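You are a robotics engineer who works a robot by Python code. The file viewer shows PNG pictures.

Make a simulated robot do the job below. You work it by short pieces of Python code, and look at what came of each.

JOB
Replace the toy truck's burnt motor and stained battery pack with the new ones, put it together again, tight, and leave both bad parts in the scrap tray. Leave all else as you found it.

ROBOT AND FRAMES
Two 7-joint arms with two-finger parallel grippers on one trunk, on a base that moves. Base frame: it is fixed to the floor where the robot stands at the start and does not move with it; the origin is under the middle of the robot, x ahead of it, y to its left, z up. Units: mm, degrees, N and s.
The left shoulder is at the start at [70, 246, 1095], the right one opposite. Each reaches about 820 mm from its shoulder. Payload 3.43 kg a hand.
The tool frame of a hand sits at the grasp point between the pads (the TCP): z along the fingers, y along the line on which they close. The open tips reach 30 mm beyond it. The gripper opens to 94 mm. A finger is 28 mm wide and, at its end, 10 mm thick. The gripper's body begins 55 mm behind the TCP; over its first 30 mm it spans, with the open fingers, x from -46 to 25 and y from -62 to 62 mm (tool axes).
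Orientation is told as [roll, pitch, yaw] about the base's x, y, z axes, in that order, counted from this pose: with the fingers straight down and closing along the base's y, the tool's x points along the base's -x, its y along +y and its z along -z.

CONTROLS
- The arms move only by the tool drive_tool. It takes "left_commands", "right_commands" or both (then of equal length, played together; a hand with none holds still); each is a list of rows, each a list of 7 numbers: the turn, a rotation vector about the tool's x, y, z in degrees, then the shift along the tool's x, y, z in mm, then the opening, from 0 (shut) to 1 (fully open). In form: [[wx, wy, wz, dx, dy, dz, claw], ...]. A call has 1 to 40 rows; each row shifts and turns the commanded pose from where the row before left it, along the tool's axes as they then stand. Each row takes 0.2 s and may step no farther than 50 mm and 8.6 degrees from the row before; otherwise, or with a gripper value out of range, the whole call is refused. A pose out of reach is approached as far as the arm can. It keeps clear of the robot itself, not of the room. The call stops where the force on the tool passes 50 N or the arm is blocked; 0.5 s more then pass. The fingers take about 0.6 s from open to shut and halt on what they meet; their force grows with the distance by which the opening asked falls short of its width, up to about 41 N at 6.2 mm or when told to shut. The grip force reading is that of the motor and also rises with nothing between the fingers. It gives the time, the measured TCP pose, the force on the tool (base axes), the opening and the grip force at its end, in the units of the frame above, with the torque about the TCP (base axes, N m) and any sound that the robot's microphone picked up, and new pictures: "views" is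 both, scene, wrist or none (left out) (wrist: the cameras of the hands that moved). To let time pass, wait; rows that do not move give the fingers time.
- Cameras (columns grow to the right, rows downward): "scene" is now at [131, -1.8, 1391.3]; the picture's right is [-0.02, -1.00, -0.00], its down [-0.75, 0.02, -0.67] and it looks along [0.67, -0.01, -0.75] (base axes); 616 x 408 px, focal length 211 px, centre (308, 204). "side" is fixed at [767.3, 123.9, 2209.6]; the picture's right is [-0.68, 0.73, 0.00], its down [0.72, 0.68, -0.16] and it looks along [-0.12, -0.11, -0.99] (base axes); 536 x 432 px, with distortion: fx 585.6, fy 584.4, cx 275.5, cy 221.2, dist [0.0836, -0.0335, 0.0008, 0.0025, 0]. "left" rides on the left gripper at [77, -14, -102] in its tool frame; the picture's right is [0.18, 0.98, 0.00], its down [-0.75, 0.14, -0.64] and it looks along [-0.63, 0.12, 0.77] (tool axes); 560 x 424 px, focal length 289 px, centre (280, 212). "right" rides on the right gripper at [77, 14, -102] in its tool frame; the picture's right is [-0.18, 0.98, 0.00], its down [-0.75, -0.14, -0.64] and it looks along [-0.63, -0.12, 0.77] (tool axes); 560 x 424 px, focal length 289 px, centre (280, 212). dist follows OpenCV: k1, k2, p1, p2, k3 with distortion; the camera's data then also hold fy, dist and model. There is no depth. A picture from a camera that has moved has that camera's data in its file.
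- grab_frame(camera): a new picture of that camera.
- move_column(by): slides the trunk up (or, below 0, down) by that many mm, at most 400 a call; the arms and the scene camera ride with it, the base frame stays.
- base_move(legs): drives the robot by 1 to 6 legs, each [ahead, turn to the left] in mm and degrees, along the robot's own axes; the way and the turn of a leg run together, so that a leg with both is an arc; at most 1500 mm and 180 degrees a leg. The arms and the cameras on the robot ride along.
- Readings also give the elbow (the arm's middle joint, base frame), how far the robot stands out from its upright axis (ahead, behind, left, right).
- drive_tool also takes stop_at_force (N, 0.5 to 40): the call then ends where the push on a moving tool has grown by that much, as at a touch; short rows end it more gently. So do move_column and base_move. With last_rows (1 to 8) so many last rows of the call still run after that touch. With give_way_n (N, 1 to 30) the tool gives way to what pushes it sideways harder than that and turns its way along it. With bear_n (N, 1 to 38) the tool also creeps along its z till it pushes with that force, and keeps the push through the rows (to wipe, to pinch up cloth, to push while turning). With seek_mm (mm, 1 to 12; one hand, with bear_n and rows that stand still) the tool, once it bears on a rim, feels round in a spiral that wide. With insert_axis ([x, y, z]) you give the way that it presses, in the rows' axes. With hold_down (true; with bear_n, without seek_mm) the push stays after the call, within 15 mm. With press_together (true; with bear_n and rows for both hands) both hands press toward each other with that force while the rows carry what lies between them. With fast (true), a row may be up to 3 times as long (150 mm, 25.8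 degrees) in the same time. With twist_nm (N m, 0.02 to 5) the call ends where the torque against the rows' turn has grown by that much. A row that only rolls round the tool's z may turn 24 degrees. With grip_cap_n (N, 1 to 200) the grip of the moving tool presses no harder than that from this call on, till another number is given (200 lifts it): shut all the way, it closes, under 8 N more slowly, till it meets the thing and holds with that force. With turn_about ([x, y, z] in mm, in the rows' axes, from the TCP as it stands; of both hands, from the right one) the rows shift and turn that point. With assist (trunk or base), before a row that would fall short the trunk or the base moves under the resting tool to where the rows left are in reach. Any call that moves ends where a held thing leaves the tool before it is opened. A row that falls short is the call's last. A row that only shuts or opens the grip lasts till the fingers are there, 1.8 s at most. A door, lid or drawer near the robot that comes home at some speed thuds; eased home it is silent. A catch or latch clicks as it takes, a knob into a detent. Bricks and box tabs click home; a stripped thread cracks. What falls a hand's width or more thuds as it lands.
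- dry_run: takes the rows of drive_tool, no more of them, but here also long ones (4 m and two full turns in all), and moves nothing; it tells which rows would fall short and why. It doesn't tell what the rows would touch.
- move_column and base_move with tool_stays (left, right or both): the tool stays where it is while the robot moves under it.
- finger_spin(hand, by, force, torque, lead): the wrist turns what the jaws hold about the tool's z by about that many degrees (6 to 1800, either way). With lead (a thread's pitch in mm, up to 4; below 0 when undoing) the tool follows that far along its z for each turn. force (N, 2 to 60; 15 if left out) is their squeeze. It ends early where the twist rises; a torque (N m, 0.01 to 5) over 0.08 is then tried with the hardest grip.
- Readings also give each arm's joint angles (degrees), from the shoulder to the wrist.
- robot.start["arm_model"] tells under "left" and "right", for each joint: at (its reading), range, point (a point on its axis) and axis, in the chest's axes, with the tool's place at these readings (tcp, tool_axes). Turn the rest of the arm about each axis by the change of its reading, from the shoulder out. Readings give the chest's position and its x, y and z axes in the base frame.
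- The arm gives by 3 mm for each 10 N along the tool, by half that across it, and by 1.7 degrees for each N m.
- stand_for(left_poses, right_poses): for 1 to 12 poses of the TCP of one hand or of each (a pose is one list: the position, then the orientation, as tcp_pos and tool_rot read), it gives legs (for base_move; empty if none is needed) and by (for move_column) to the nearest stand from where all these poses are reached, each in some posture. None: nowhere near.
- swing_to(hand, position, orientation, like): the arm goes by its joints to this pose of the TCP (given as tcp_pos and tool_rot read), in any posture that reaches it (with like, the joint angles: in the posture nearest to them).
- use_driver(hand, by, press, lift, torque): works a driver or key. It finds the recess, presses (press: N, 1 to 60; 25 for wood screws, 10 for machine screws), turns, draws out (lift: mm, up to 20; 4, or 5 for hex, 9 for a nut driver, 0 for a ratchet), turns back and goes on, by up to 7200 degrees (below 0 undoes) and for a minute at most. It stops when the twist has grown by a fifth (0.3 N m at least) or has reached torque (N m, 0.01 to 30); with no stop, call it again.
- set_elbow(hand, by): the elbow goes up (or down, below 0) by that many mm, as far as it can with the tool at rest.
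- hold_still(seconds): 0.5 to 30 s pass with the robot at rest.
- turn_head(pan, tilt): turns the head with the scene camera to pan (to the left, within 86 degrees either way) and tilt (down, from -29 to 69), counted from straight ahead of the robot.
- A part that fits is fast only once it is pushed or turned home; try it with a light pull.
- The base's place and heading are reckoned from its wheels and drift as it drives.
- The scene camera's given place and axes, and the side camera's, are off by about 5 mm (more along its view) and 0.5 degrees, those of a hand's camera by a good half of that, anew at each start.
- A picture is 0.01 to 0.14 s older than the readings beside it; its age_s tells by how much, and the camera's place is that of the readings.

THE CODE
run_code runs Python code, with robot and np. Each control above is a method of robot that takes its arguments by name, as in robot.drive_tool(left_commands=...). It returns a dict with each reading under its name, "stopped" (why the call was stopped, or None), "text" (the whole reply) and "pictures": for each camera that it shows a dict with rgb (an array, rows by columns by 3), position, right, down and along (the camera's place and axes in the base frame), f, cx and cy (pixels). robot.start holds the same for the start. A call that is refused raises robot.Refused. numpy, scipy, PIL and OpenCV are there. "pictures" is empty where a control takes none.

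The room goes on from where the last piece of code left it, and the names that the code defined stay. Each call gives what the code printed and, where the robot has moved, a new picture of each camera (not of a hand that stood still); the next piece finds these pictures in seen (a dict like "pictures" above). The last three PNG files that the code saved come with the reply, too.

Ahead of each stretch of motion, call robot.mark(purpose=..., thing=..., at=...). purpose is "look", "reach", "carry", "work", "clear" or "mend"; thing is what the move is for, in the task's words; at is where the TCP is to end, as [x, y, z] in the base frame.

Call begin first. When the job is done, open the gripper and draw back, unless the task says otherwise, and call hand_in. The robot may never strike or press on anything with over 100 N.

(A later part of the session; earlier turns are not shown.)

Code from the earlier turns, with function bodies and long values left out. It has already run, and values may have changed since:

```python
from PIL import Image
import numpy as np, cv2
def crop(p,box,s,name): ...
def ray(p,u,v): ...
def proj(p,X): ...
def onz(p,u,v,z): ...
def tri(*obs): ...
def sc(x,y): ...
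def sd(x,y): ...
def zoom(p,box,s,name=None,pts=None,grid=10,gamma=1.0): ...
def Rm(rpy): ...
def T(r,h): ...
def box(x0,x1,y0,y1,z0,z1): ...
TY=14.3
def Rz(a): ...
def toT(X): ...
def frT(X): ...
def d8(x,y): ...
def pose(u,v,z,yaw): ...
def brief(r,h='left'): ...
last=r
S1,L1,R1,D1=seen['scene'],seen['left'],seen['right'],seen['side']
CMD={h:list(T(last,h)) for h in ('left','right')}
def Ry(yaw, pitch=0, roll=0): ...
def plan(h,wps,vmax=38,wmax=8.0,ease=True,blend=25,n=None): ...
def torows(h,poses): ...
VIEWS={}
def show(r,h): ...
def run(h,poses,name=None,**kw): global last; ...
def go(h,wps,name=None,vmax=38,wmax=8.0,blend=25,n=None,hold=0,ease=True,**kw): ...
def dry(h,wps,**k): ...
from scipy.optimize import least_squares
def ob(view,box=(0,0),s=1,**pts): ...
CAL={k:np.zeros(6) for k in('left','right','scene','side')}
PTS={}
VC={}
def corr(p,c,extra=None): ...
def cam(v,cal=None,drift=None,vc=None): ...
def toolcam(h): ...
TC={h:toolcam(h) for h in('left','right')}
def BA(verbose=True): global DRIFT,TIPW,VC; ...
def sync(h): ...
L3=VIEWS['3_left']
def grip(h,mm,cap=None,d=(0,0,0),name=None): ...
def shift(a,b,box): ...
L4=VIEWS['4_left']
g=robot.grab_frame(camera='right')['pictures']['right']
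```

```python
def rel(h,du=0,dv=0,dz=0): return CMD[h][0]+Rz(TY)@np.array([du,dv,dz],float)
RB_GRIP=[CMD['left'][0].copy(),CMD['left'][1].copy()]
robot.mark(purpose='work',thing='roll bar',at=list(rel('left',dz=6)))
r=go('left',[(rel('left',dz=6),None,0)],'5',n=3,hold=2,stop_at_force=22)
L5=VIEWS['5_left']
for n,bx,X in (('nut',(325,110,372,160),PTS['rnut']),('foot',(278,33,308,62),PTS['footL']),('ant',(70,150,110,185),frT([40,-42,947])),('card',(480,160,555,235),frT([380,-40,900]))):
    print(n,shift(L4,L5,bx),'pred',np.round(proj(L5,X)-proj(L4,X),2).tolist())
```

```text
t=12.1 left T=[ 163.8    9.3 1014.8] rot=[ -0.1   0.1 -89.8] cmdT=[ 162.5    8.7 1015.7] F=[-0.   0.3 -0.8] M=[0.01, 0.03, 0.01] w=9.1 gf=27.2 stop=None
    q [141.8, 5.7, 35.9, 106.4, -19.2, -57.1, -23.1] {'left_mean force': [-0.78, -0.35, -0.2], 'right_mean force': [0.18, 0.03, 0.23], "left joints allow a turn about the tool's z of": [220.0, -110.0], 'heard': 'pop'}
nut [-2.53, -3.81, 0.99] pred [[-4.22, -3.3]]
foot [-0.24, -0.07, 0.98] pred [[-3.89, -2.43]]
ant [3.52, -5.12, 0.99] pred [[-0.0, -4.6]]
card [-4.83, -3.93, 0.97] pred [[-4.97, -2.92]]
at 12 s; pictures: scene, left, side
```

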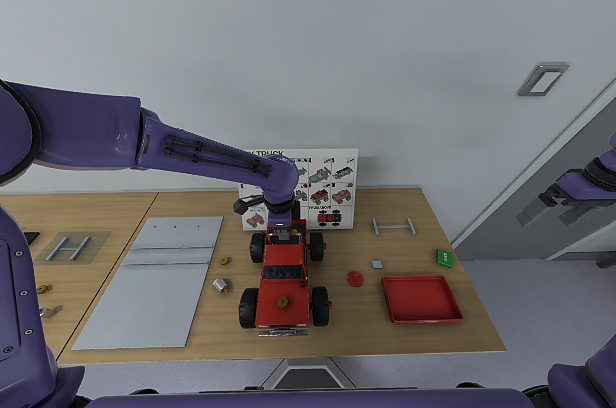

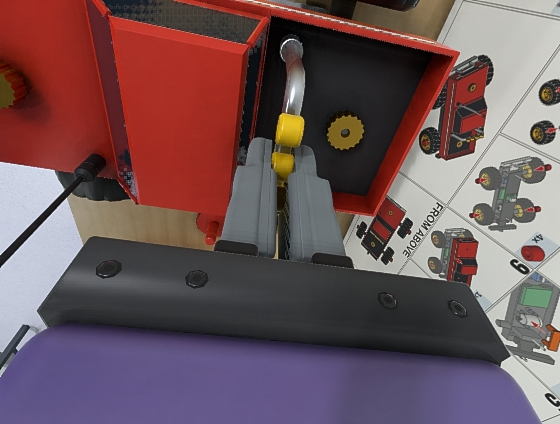

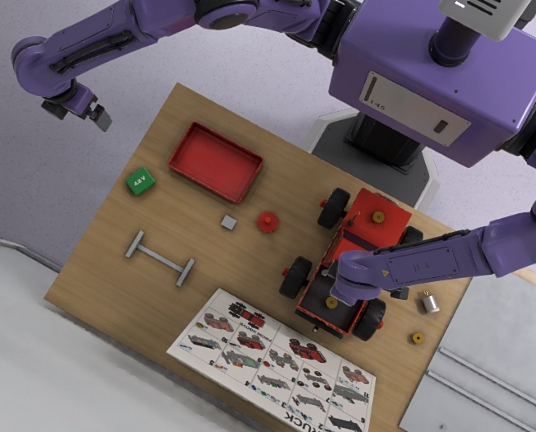

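```python
robot.mark(purpose='carry',thing='roll bar',at=list(frT([327,409,960])))
wp=[(rel('left',dz=55),None,None),(frT([215,230,1075]),None,None),(frT([327,409,1010]),None,None),(frT([327,409,960]),None,None)]
dry('left',wp)
r=go('left',wp,'6',blend=22)
zoom(VIEWS['6_left'],(220,0,360,200),6,'a.png',pts=proj(cam('6_left'),[PTS[k] for k in('p1','p2','p3')]))
```

```text
every row is in reach
t=16.0 left T=[330.4 408.5 962.1] rot=[  0.    0.  -89.8] cmdT=[327. 409. 960.] F=[-0.3  0.7 -0.4] M=[-0.03, -0.03, 0.0] w=9.1 gf=27.2 stop=None
    q [113.4, 36.8, 24.8, 53.2, -18.7, -78.5, -72.9] {"left joints allow a turn about the tool's z of": [110.0, -270.0]}
at 16 s; pictures: scene, left, side, a.png
```

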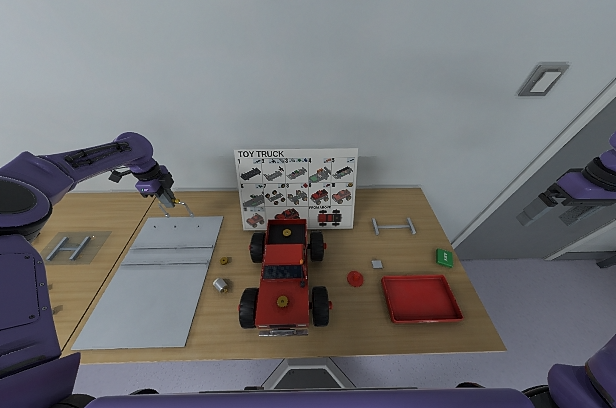

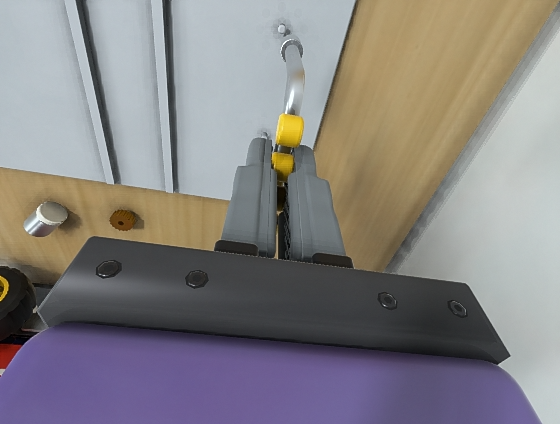

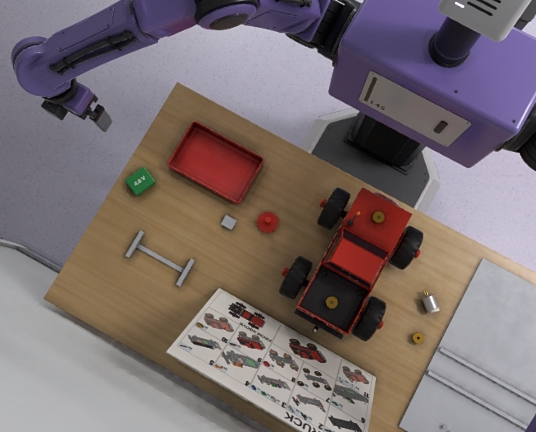

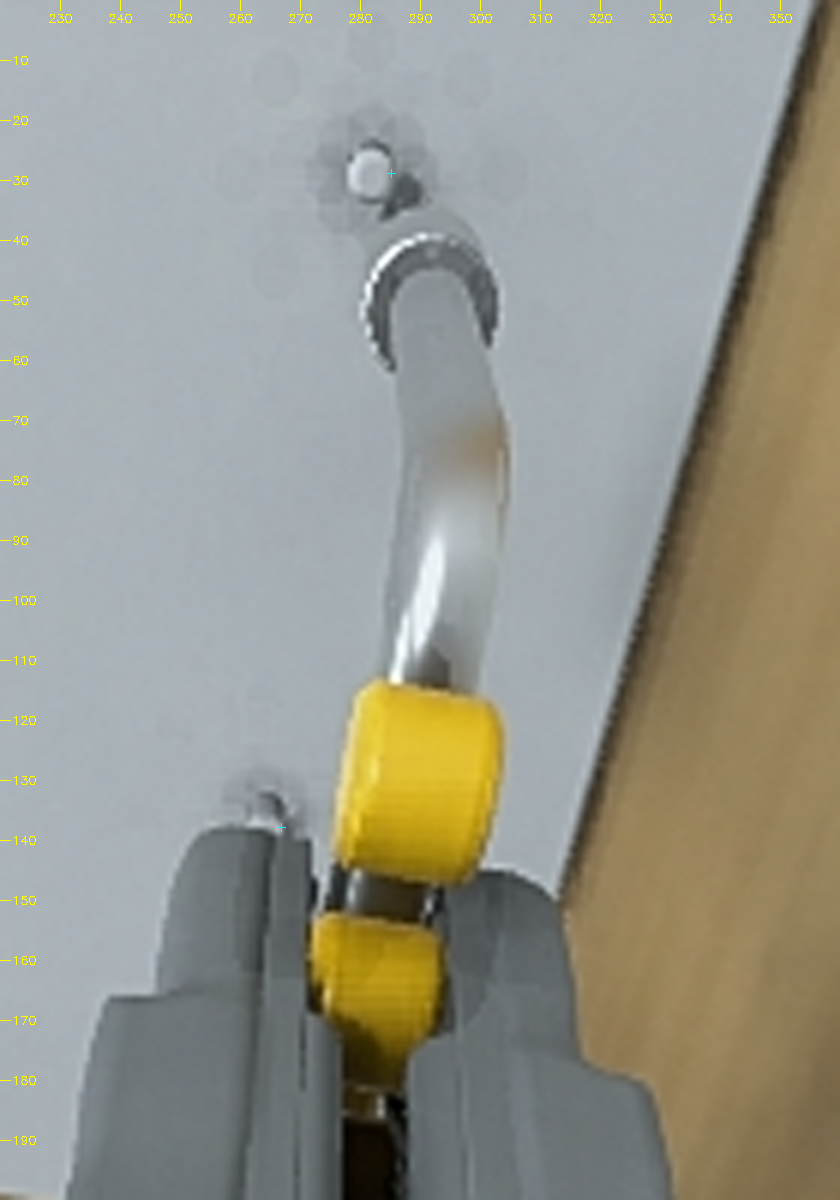

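```python
L6=VIEWS['6_left']
zoom(L6,(10,150,200,260),7,'a.png')
zoom(VIEWS['6_scene'],(60,190,240,360),7,'b.png')
def tcam(h): return corr(TC[h],CAL[h])
def tcp_of(v):
    """tool pose that belongs to a view, by the fitted camera"""
    h=v.split('_')[-1];c=cam(v);t=tcam(h)
    Mc=np.stack([c['right'],c['down'],c['along']],1);Mt=np.stack([t['right'],t['down'],t['along']],1)
    R_=Mc@Mt.T;return c['position']-R_@t['position'],R_
print(toT(tcp_of('3_left')[0]),toT(tcp_of('4_left')[0]),toT(tcp_of('6_left')[0]))
print('foot in tool',onz(tcam('left'),291.6,50,87))
for n,uv in dict(p2=(281.5,28.8),p3=(263.8,137.5)).items(): print(n,onz(tcam('left'),*uv,961-809),toT(onz(cam('6_left'),*uv,809)))
```

```text
[ 162.4    8.5 1008.1] [ 162.9    8.9 1009. ] [330.4 408.8 960.3]
foot in tool [43.4 -0.5 87. ]
p2 [ 44.3  -6.1 152. ] [324.5 453.7 809. ]
p3 [-44.   -5.9 152. ] [324.8 365.8 809. ]
at 16 s; pictures: a.png, b.png
```

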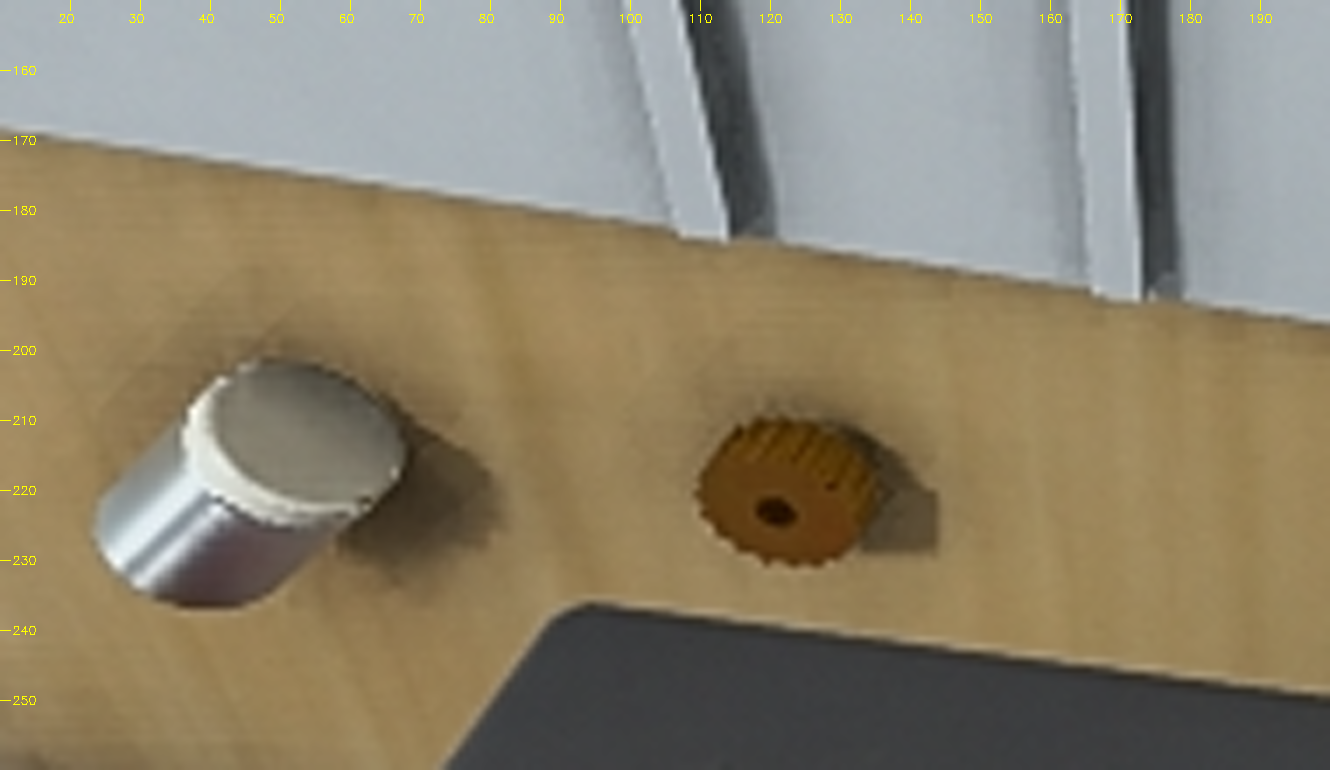

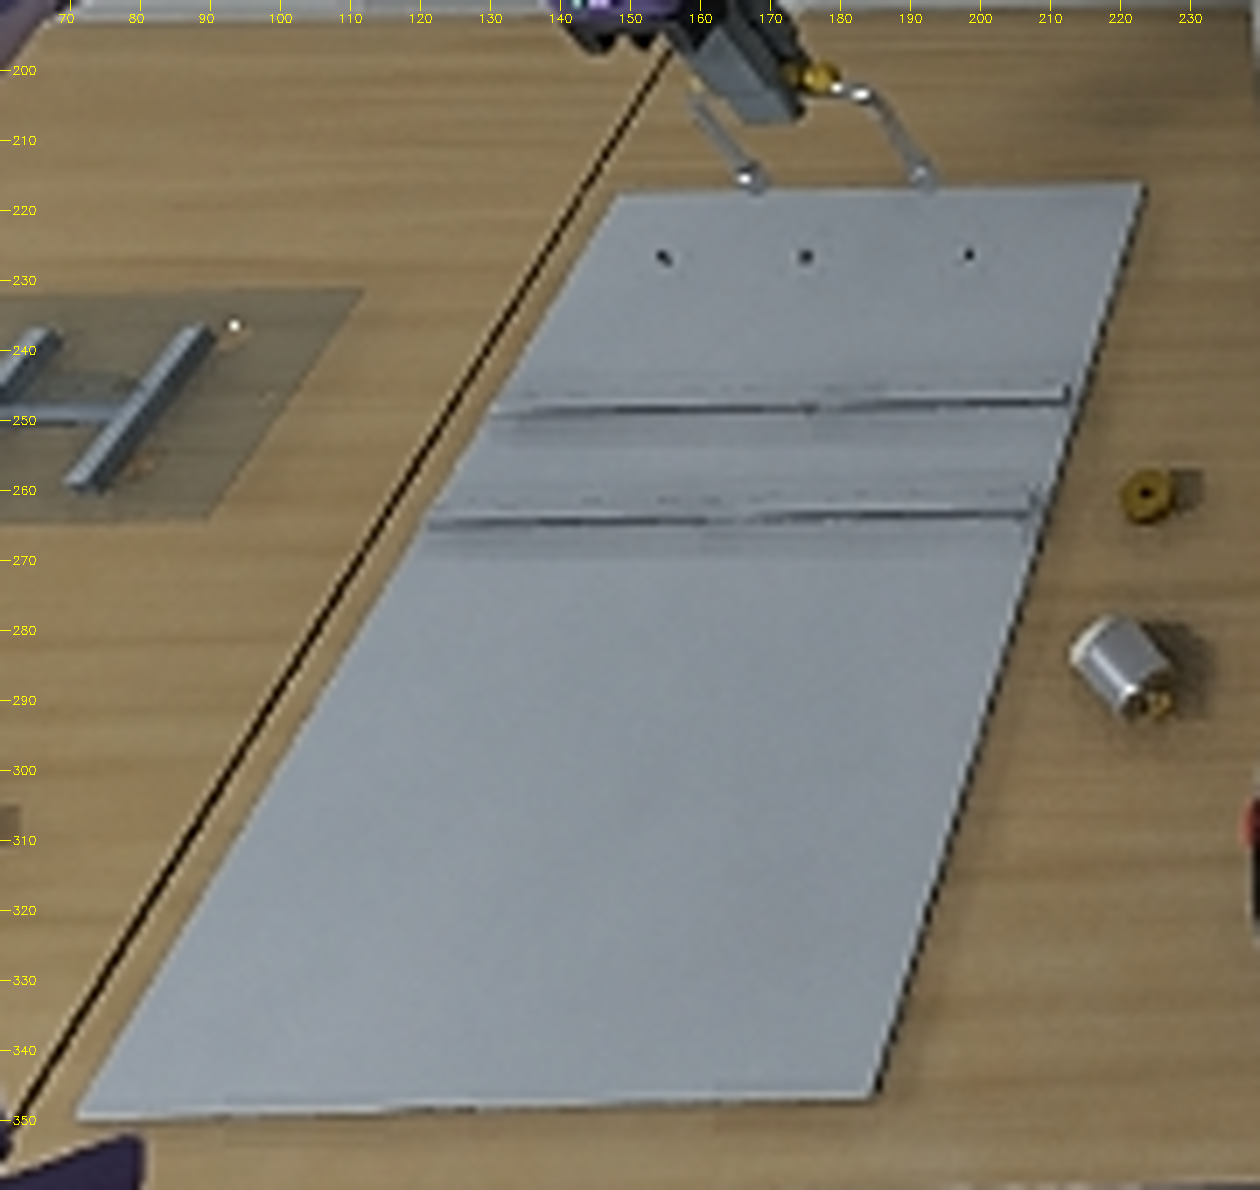

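```python
ob('6_left',p2=(281.5,28.8),p3=(263.8,137.5))
ob('6_left',(10,150),7,snut=(776,511),r1=(703,238),r2=(1117,296))
ob('6_scene',(60,190),7,p1=(663,257),p2=(805,256),p3=(969,254),c1=(876,1097),c2=(76,1117),c3=(617,195),c4=(1143,183),snut=(1145,492))
robot.mark(purpose='carry',thing='roll bar',at=list(rel('left',-5.6,0.3,-58)))
r=go('left',[(rel('left',-5.6,0.3,-25),None,None),(rel('left',-5.6,0.3,-42),None,None)],vmax=20,blend=8)
r=go('left',[(rel('left',0,0,-24),None,None)],'7',n=8,ease=False,stop_at_force=3)
zoom(VIEWS['7_left'],(220,0,360,200),6,'a.png')
```

```text
t=17.3 left T=[324.1 408.9 919. ] rot=[  0.2   0.  -89.8] cmdT=[321.4 409.3 918. ] F=[ 1.  -0.6 -1.1] M=[0.0, 0.04, -0.01] w=9.1 gf=27.6 stop=None
    q [108.8, 36.7, 24.7, 53.1, -20.0, -72.9, -75.2] {"left joints allow a turn about the tool's z of": [110.0, -270.0]}
t=19.3 left T=[324.9 409.  902.6] rot=[  0.1   0.1 -89.8] cmdT=[324.9 409.  902.6] F=[-0.6  0.5  0.9] M=[0.02, -0.0, -0.03] w=9.1 gf=27.6 stop=stopped in row 8 (left hand): the force on the tool changed by as much as was asked; the commanded pose now lies on the row's line, as far along as the tool got
    q [106.4, 36.3, 24.9, 51.8, -19.8, -71.4, -76.3] {"left joints allow a turn about the tool's z of": [100.0, -270.0], 'stopped in row 8 (left hand)': "the force on the tool changed by as much as was asked; the commanded pose now lies on the row's line, as far along as the tool got"}
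at 19 s; pictures: scene, left, side, a.png
```

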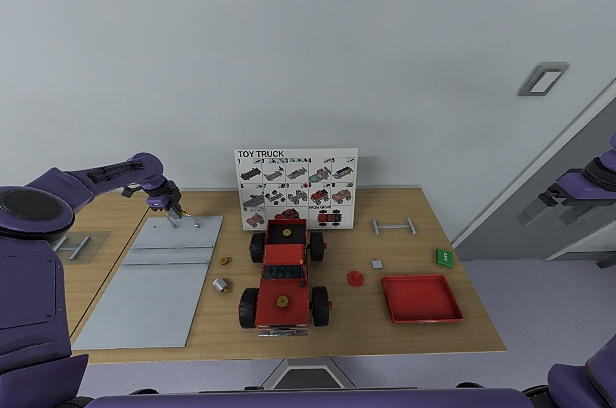

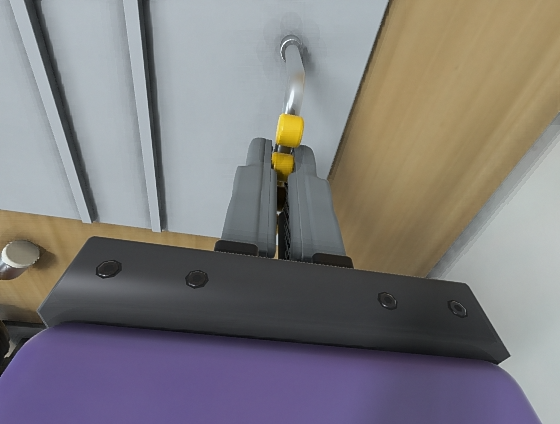

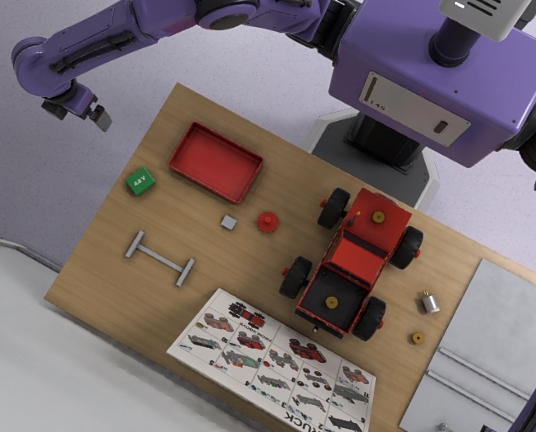

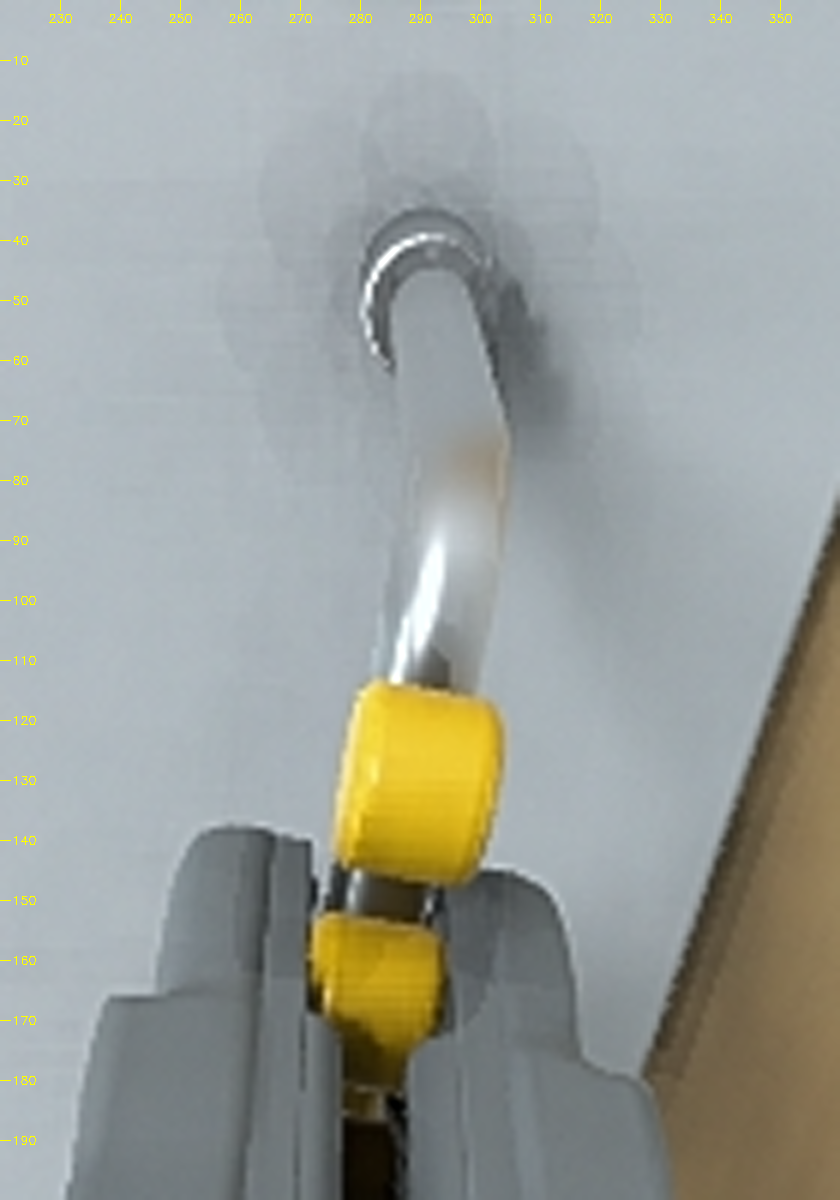

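```python
L7=VIEWS['7_left']
zoom(L7,(0,190,180,300),7,'a.png')
zoom(VIEWS['7_scene'],(130,170,230,250),12,'b.png')
BA(['p1','p2','p3','r1','r2','snut','c1','c2','c3','c4','cardBL','footL'])
```

```text
left [0.39, -0.16, 1.92, 0.24, 0.23, 0.04] +- [0.46, 0.57, 0.83, 0.12, 0.1, 0.1]
right [1.68, 2.54, 1.05, -0.13, 0.06, -0.2] +- [1.0, 0.98, 2.38, 0.24, 0.24, 0.24]
scene [-2.47, 11.53, 7.01, -0.29, -0.07, -0.21] +- [1.27, 2.01, 1.64, 0.17, 0.11, 0.12]
side [1.67, 5.33, 0.73, -0.25, 0.03, -0.49] +- [3.14, 3.44, 2.95, 0.15, 0.14, 0.1]
drift [-2.2  0.   0.1] tipw 13.599176613397322
0_left rms 0.26 {}
0_scene rms 0.54 {'hoodFR': [-0.4, -1.5], 'tabFR': [0.8, -1.0]}
0_side rms 0.42 {}
1_left rms 0.36 {}
1_right rms 0.24 {}
1_scene rms 0.61 {'gear': [0.3, -1.3], 'tabBR': [0.3, -1.2], 'tabFR': [-1.1, 0.7]}
2_left rms 0.34 {}
3_left rms 0.27 {}
6_left rms 0.28 {}
6_scene rms 0.23 {}
tipsleft rms 1.59 {2: [1.3, 0.6], 3: [1.5, 1.9]}
tipsright rms 0.32 {}
c1 [-64.6 280.5 797.3] [1.1 1.5 2.9]
c2 [-64.5 580.2 798.8] [1.4 5.7 5.7]
c3 [372.  578.2 807. ] [2.9 6.1 5.5]
c4 [374.  281.5 804.6] [1.3 1.4 2.8]
cardBL [304.3 188.  804.2] [1.3 1.1 3.2]
footL [162.4  53.3 923.4] [0.6 0.6 2.7]
p1 [325.8 530.7 807.9] [1.7 3.4 3.1]
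p2 [324.9 453.7 808.3] [0.7 0.7 1.6]
p3 [325.4 364.6 806.3] [0.8 0.8 1.7]
r1 [176.1 286.2 810.4] [0.7 0.8 1.3]
r2 [235.9 285.9 809.9] [0.7 0.8 1.4]
snut [178.5 230.6 809.9] [0.7 0.8 1.3]
at 19 s; pictures: a.png, b.png
```

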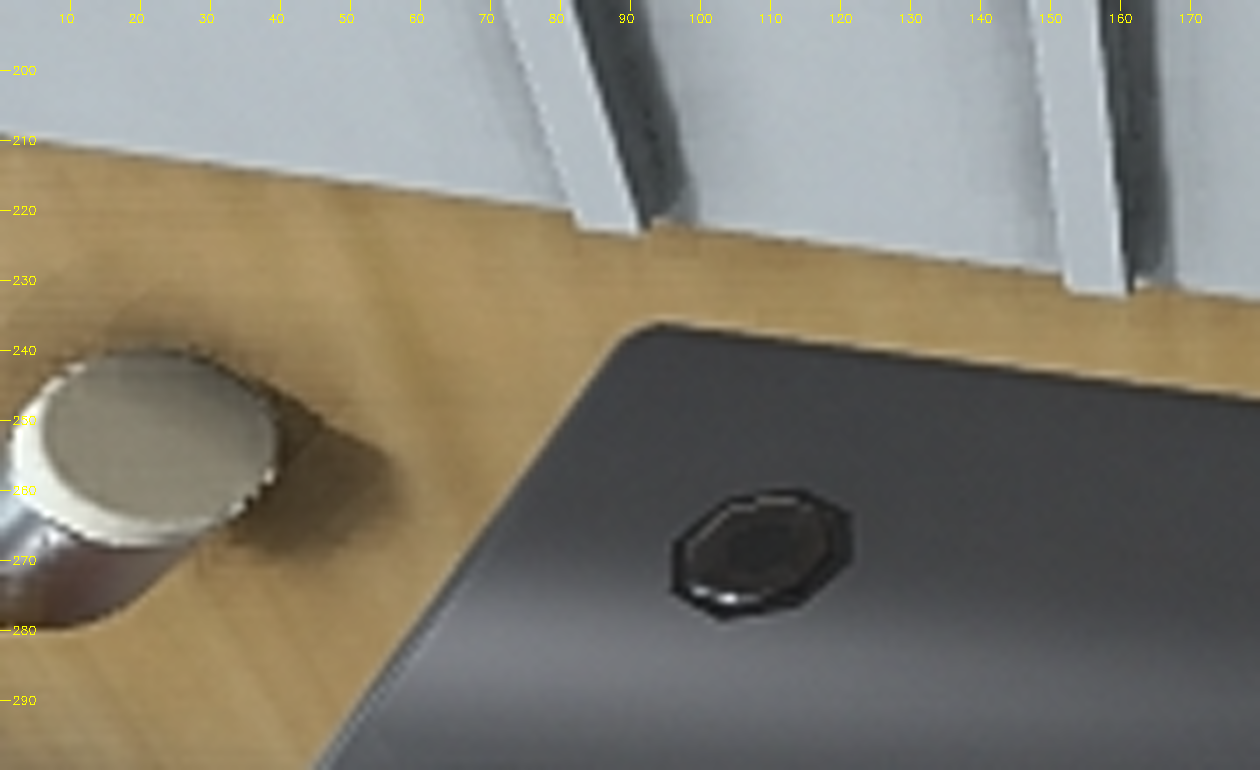

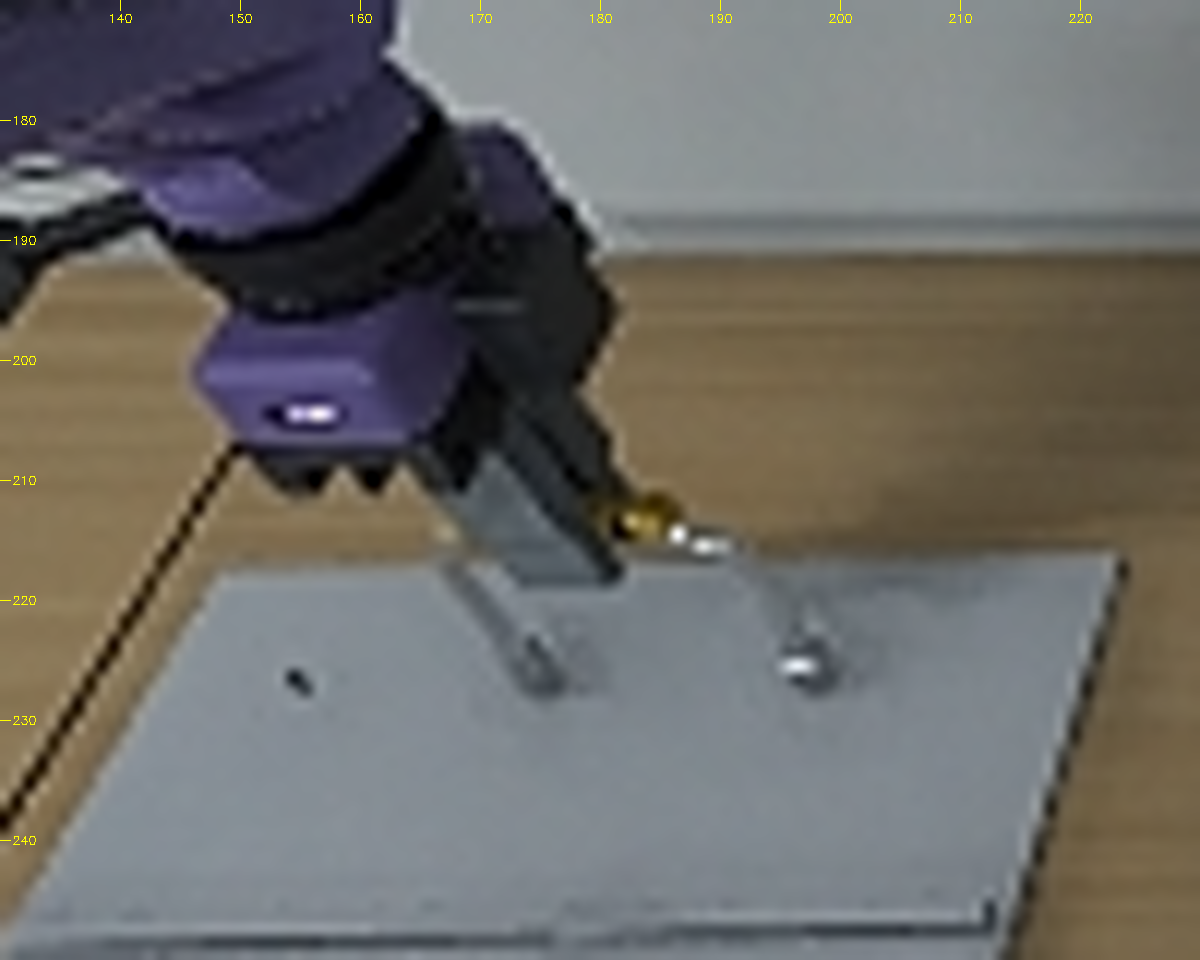

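```python
RB_PARK=[CMD['left'][0].copy(),CMD['left'][1].copy()]
robot.mark(purpose='clear',thing='roll bar',at=list(rel('left',dz=40)))
r=grip('left',30)
r=go('left',[(rel('left',dz=40),None,36)],'8',vmax=25)
```

```text
t=19.9 left T=[325.1 408.9 902.3] rot=[  0.1   0.1 -89.8] cmdT=[324.9 409.  902.6] F=[-0.8 -0.4  0.5] M=[0.0, 0.02, 0.01] w=30.2 gf=0.0 stop=None
    q [106.4, 36.3, 25.0, 51.8, -19.8, -71.4, -76.3] {'left_mean force': [-0.34, -0.02, 0.12], 'right_mean force': [0.04, -0.03, 0.09], "left joints allow a turn about the tool's z of": [100.0, -270.0]}
t=21.2 left T=[324.1 408.  941.9] rot=[  0.2   0.1 -89.8] cmdT=[324.9 409.  942.6] F=[-0.3 -0.1 -0.4] M=[-0.0, -0.01, 0.01] w=36.2 gf=0.1 stop=None
    q [112.6, 37.0, 23.5, 55.1, -19.5, -74.8, -73.9] {"left joints allow a turn about the tool's z of": [110.0, -270.0]}
at 21 s; pictures: scene, left, side
```

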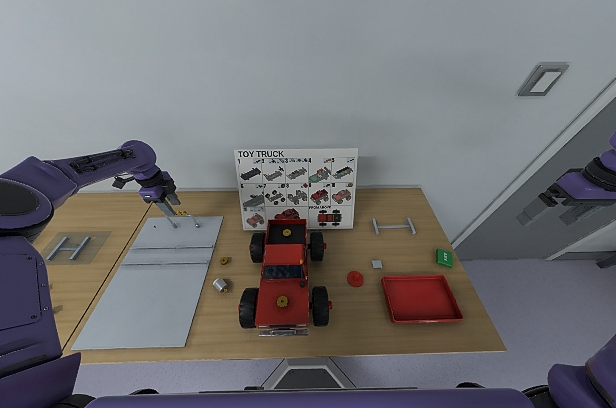

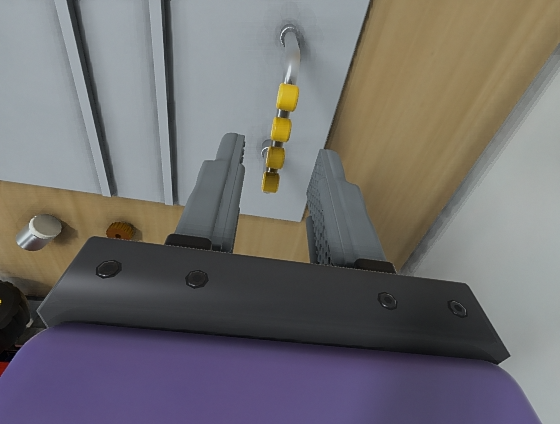

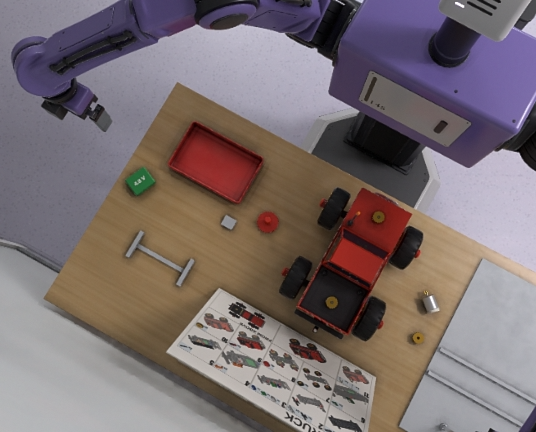

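```python
robot.mark(purpose='reach',thing='rear thumb nut',at=list(frT([212,8.6,941])))
wp=[(frT([240,290,1000]),Ry(-80),38),(frT([213.5,8.6,1005]),Ry(-45),None),(frT([213.5,8.6,965]),None,None)]
r=go('left',wp,'9',blend=22)
zoom(VIEWS['9_left'],(150,0,400,260),4,'a.png',gamma=0.7,pts=proj(cam('9_left'),[PTS[k] for k in('rnut','footL','tailL')]))
```

```text
t=24.7 left T=[210.7   7.9 963.2] rot=[  0.1   0.2 -45.5] cmdT=[213.5   8.6 965. ] F=[-0.  -0.1 -0.1] M=[-0.02, -0.05, 0.02] w=37.3 gf=0.0 stop=None
    q [135.2, -6.8, 25.0, 94.6, -5.9, -50.6, 5.0] {"left joints allow a turn about the tool's z of": [220.0, -50.0]}
at 25 s; pictures: scene, left, side, a.png
```

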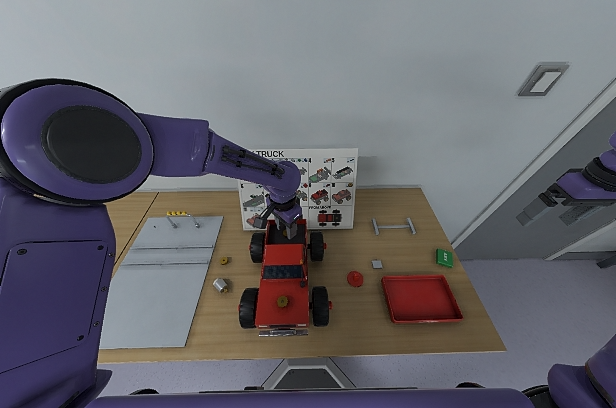

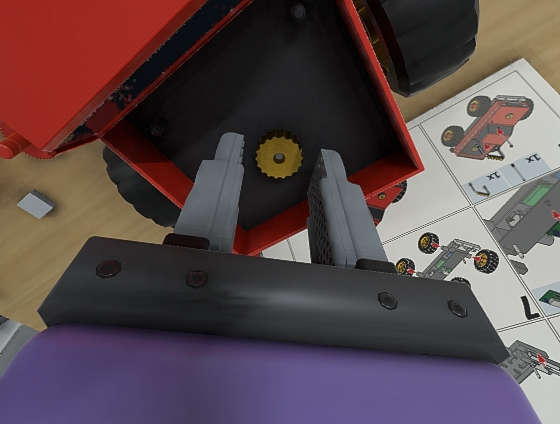

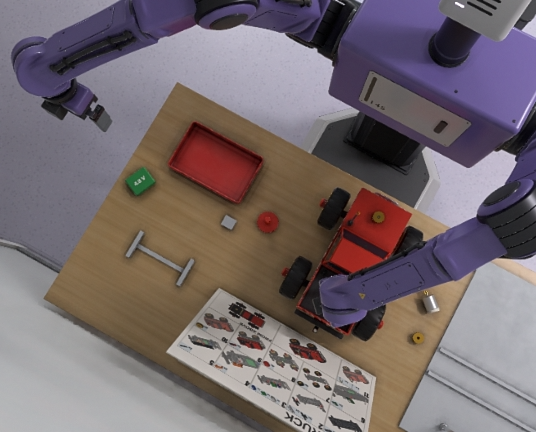

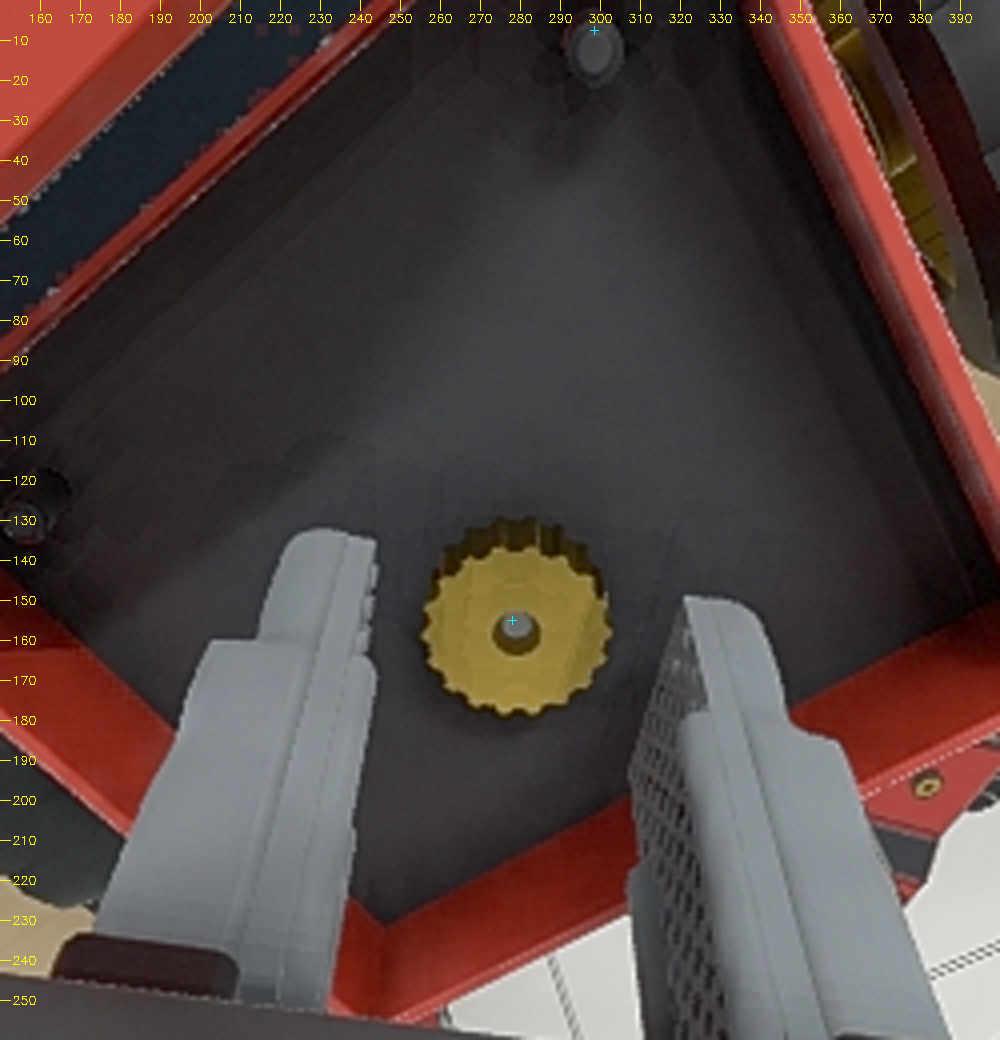

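```python
def nutfit(v,h,seed,z,rad=32):
    """centre of the brass top face, on the tool plane z"""
    a=VIEWS[v]['rgb'];s=4
    b=cv2.resize(a,None,fx=s,fy=s,interpolation=cv2.INTER_CUBIC).astype(int)
    x,y=int(seed[0]*s),int(seed[1]*s)
    ring=b[y-14*s//2:y+14*s//2,x+9*s:x+11*s].reshape(-1,3).mean(0)
    m=((np.abs(b-ring).sum(2)<0.33*ring.sum())&(b[...,1]>b[...,2]+15)&(b[...,1]>0.6*b[...,0])).astype(np.uint8)
    n,lab=cv2.connectedComponents(m);k=lab[y,x+10*s]
    c=max(cv2.findContours((lab==k).astype(np.uint8),cv2.RETR_EXTERNAL,cv2.CHAIN_APPROX_NONE)[0],key=len)
    c=cv2.convexHull(c)[:,0]
    t=tcam(h);Q=np.array([onz(t,(u+.5)/s,(w+.5)/s,z)[:2] for u,w in c])
    f=least_squares(lambda p:np.linalg.norm(Q-p[:2],axis=1)-p[2],[*Q.mean(0),13],loss='soft_l1',f_scale=.3)
    return np.round(f.x,2),round(float(np.std(f.fun)),2)
print(toT(tcp_of('9_left')[0]))
print(nutfit('9_left','left',(279,158),40.5),onz(tcam('left'),279.2,158,40.5))
print(nutfit('3_left','left',(348.7,135.7),1008.3-922.6),nutfit('2_left','left',(335,83),1104.5-922.6))
c=cam('9_left');print('rnut',toT(onz(c,279.2,158,922.6)),'pinL',toT(onz(c,298.5,13,917)),'pinR',toT(onz(c,156,130.5,917)),'corner',toT(onz(c,246,230.5,909.5)))
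```

```text
[212.4   8.4 962.9]
(array([-1.6,  0.7, 13. ]), 0.07) [-1.2  0.6 40.5]
(array([-0.5, 49.6, 13. ]), 0.06) (array([ 7.6, 52.4, 13. ]), 0.1)
rnut [213.6   8.2 922.6] pinL [164.5  52.3 917. ] pinR [164.9 -37.9 917. ] corner [254.5 -49.9 909.5]
at 25 s; pictures: none, as the robot has not moved
```

```python
def relt(h,x=0,y=0,z=0): return CMD[h][0]+CMD[h][1]@np.array([x,y,z],float)
r=go('left',[(relt('left',-1.5,0.7,20.5),None,34)],'10',vmax=12,grip_cap_n=200)
print(nutfit('10_left','left',(279,190),20))
robot.mark(purpose='work',thing='rear thumb nut',at=list(CMD['left'][0]))
r=robot.finger_spin(hand='left',by=-360,force=25,torque=0.5,lead=-1.0);last=r
show(r,'left');print(r['text'])
```

```text
t=25.8 left T=[210.7   8.1 945. ] rot=[  0.1   0.3 -45.5] cmdT=[215.1   8.  944.5] F=[-0.2 -0.6 -0.2] M=[-0.0, -0.01, -0.02] w=34.9 gf=0.1 stop=None
    q [132.6, -7.8, 24.1, 93.7, -6.9, -48.3, 4.5] {"left joints allow a turn about the tool's z of": [220.0, -50.0]}
(array([ 0.1,  0.2, 13. ]), 0.09)
t=57.2 left T=[211.5   8.2 944.5] rot=[ -0.2   0.5 -45.8] cmdT=[215.1   8.  944.5] F=[ 0.  -0.2  0.6] M=[0.04, -0.01, -0.03] w=38.0 gf=0.1 stop=None
    q [128.6, 0.0, 30.8, 93.5, -20.2, -53.0, 14.7] {'left_mean force': [-0.05, 0.22, 0.03], 'right_mean force': [0.13, -0.01, -0.03], 'fingers rolled': -360.0, 'strokes': 3}
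time: 57.2
left_tcp_pos: [666.5, 201.9, 944.5]
left_tool_rot: [-0.2, 0.5, -31.5]
left_force: [0.1, -0.2, 0.6]
left_mean force: [-0.05, 0.22, 0.03]
left_torque: [0.04, 0.0, -0.03]
left_gripper_width: 38.0
left_gripper_force: 0.1
left_joint angles: [128.6, 0.0, 30.8, 93.5, -20.2, -53.0, 14.7]
left_elbow: [445.3, 323.6, 1353.5]
right_tcp_pos: [743.7, -421.0, 1106.3]
right_tool_rot: [0.1, 0.0, 14.0]
right_force: [0.3, 0.0, 0.1]
right_mean force: [0.13, -0.01, -0.03]
right_torque: [0.01, 0.01, 0.02]
right_gripper_width: 93.8
right_gripper_force: 0.1
right_joint angles: [151.6, 12.1, -44.5, 90.1, 33.5, -72.9, -30.6]
right_elbow: [491.3, -239.5, 1429.7]
trunk travel left (down, up): [-773.0, 67.0]
robot x, y, heading: [197.6, 23.8, 13.9]
stands out: [558.0, 272.0, 310.0, 625.0]
chest position: [198.8, 24.5, 1192.5]
chest axes: [[0.9703, 0.2417, -0.0002], [-0.2417, 0.9703, 0.0002], [0.0002, -0.0001, 1.0]]
head pan, tilt: [-1.2, 48.3]
fingers rolled: -360.0
strokes: 3
at 57 s; pictures: scene, left, side
```

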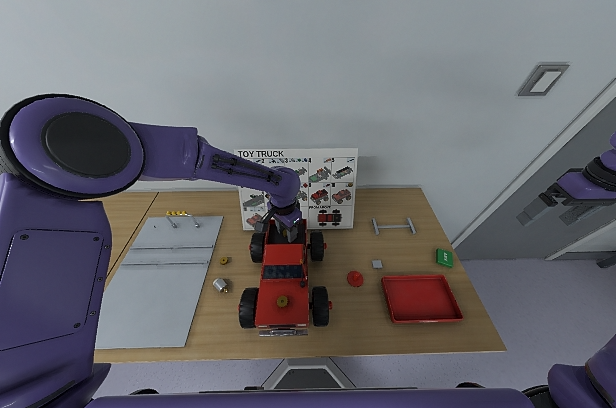

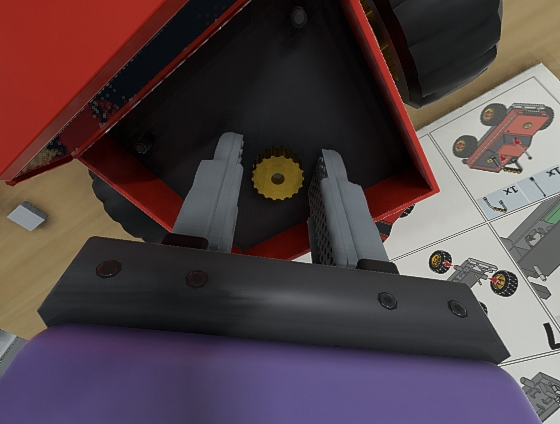

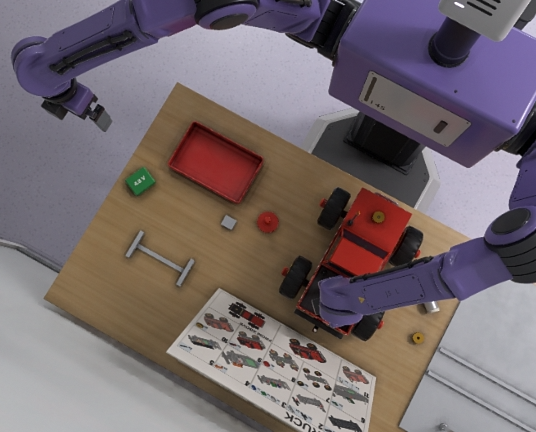

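```python
def snap(name,cams=('left',)):
    for k in cams:
        v=robot.grab_frame(camera=k)['pictures'][k]
        v['tcp']=T(last,k) if k in('left','right') else None
        VIEWS[name+'_'+k]=v
snap('11')
a=zoom(VIEWS['10_left'],(230,135,330,225),7,gamma=0.7);b=zoom(VIEWS['11_left'],(230,135,330,225),7,gamma=0.7)
Image.fromarray(np.hstack([a,b])).save('a.png')
for v in('10_left','11_left'): print(nutfit(v,'left',(278,180),20),toT(tcp_of(v)[0]))
for bx in ((285,5,312,32),(130,128,160,160),(400,170,445,200),(470,100,550,170)): print(shift(VIEWS['10_left'],VIEWS['11_left'],bx))
print(shift(VIEWS['1_scene'],seen['scene'],(240,285,330,335)),shift(VIEWS['1_scene'],seen['scene'],(340,210,470,330)),shift(D1,seen['side'],(315,185,420,235)))
```

```text
(array([ 0.1,  0.2, 12.9]), 0.11) [212.1   8.1 943.8]
(array([-1.8,  0.1, 13.1]), 0.11) [211.8   8.8 943.7]
[-2.19, 3.47, 0.98]
[-0.2, 2.36, 0.95]
[-1.33, 2.1, 1.0]
[1.43, 1.2, 1.0]
[0.06, -0.09, 0.98] [0.31, -0.06, 0.99] [-0.06, 0.11, 0.99]
at 57 s; pictures: a.png
```

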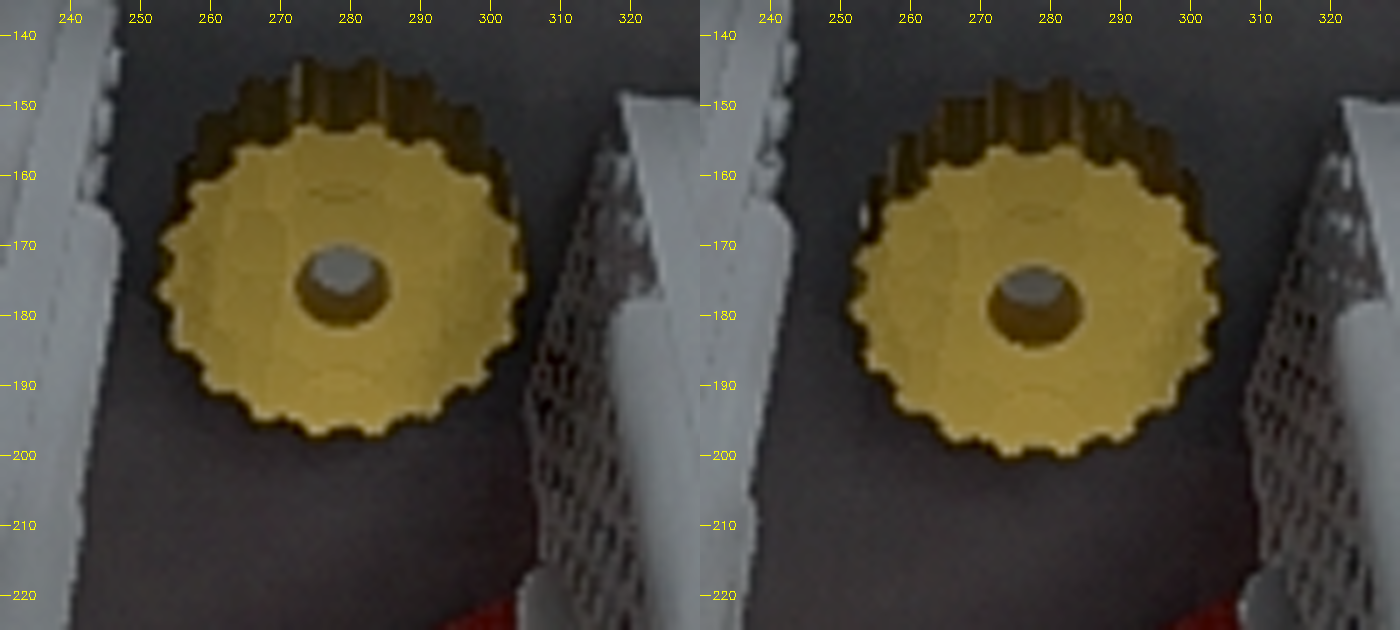

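```python
sync('left')
r=go('left',[(relt('left',-1.0,0.1,-0.7),None,34)],n=1)
r=robot.finger_spin(hand='left',by=-1800,force=15,torque=0.3,lead=-1.5);last=r
show(r,'left');print(r['text'][-300:])
snap('12');sync('left')
zoom(VIEWS['12_left'],(200,110,360,250),7,'a.png',gamma=0.7)
```

```text
t=58.0 left T=[211.7   6.7 945.3] rot=[ -0.2   0.6 -45.8] cmdT=[212.3   7.6 945.2] F=[-1.5  0.3  0.1] M=[-0.01, -0.01, 0.04] w=33.7 gf=0.1 stop=None
    q [128.5, -0.1, 30.9, 93.1, -20.0, -53.3, 14.7] {"left joints allow a turn about the tool's z of": [220.0, -90.0]}
t=119.1 left T=[210.2   8.3 948.5] rot=[ 0.   0.8 24. ] cmdT=[212.3   7.6 945.2] F=[ 0.4 -0.3 -0.2] M=[-0.02, 0.01, -0.05] w=38.4 gf=0.0 stop=None
    q [128.2, 1.4, 31.7, 94.0, -21.4, -53.3, 85.3] {'left_mean force': [0.12, -0.09, -0.02], 'right_mean force': [0.14, -0.02, 0.0], 'fingers rolled': -791.0, 'strokes': 5}
(down, up): [-776.0, 64.0]
robot x, y, heading: [197.6, 23.8, 13.9]
stands out: [558.0, 272.0, 312.0, 625.0]
chest position: [198.2, 23.9, 1197.2]
chest axes: [[0.9703, 0.2417, -0.0001], [-0.2417, 0.9703, 0.0002], [0.0002, -0.0001, 1.0]]
head pan, tilt: [-1.2, 48.3]
fingers rolled: -791.0
strokes: 5
at 119 s; pictures: scene, left, side, a.png
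```

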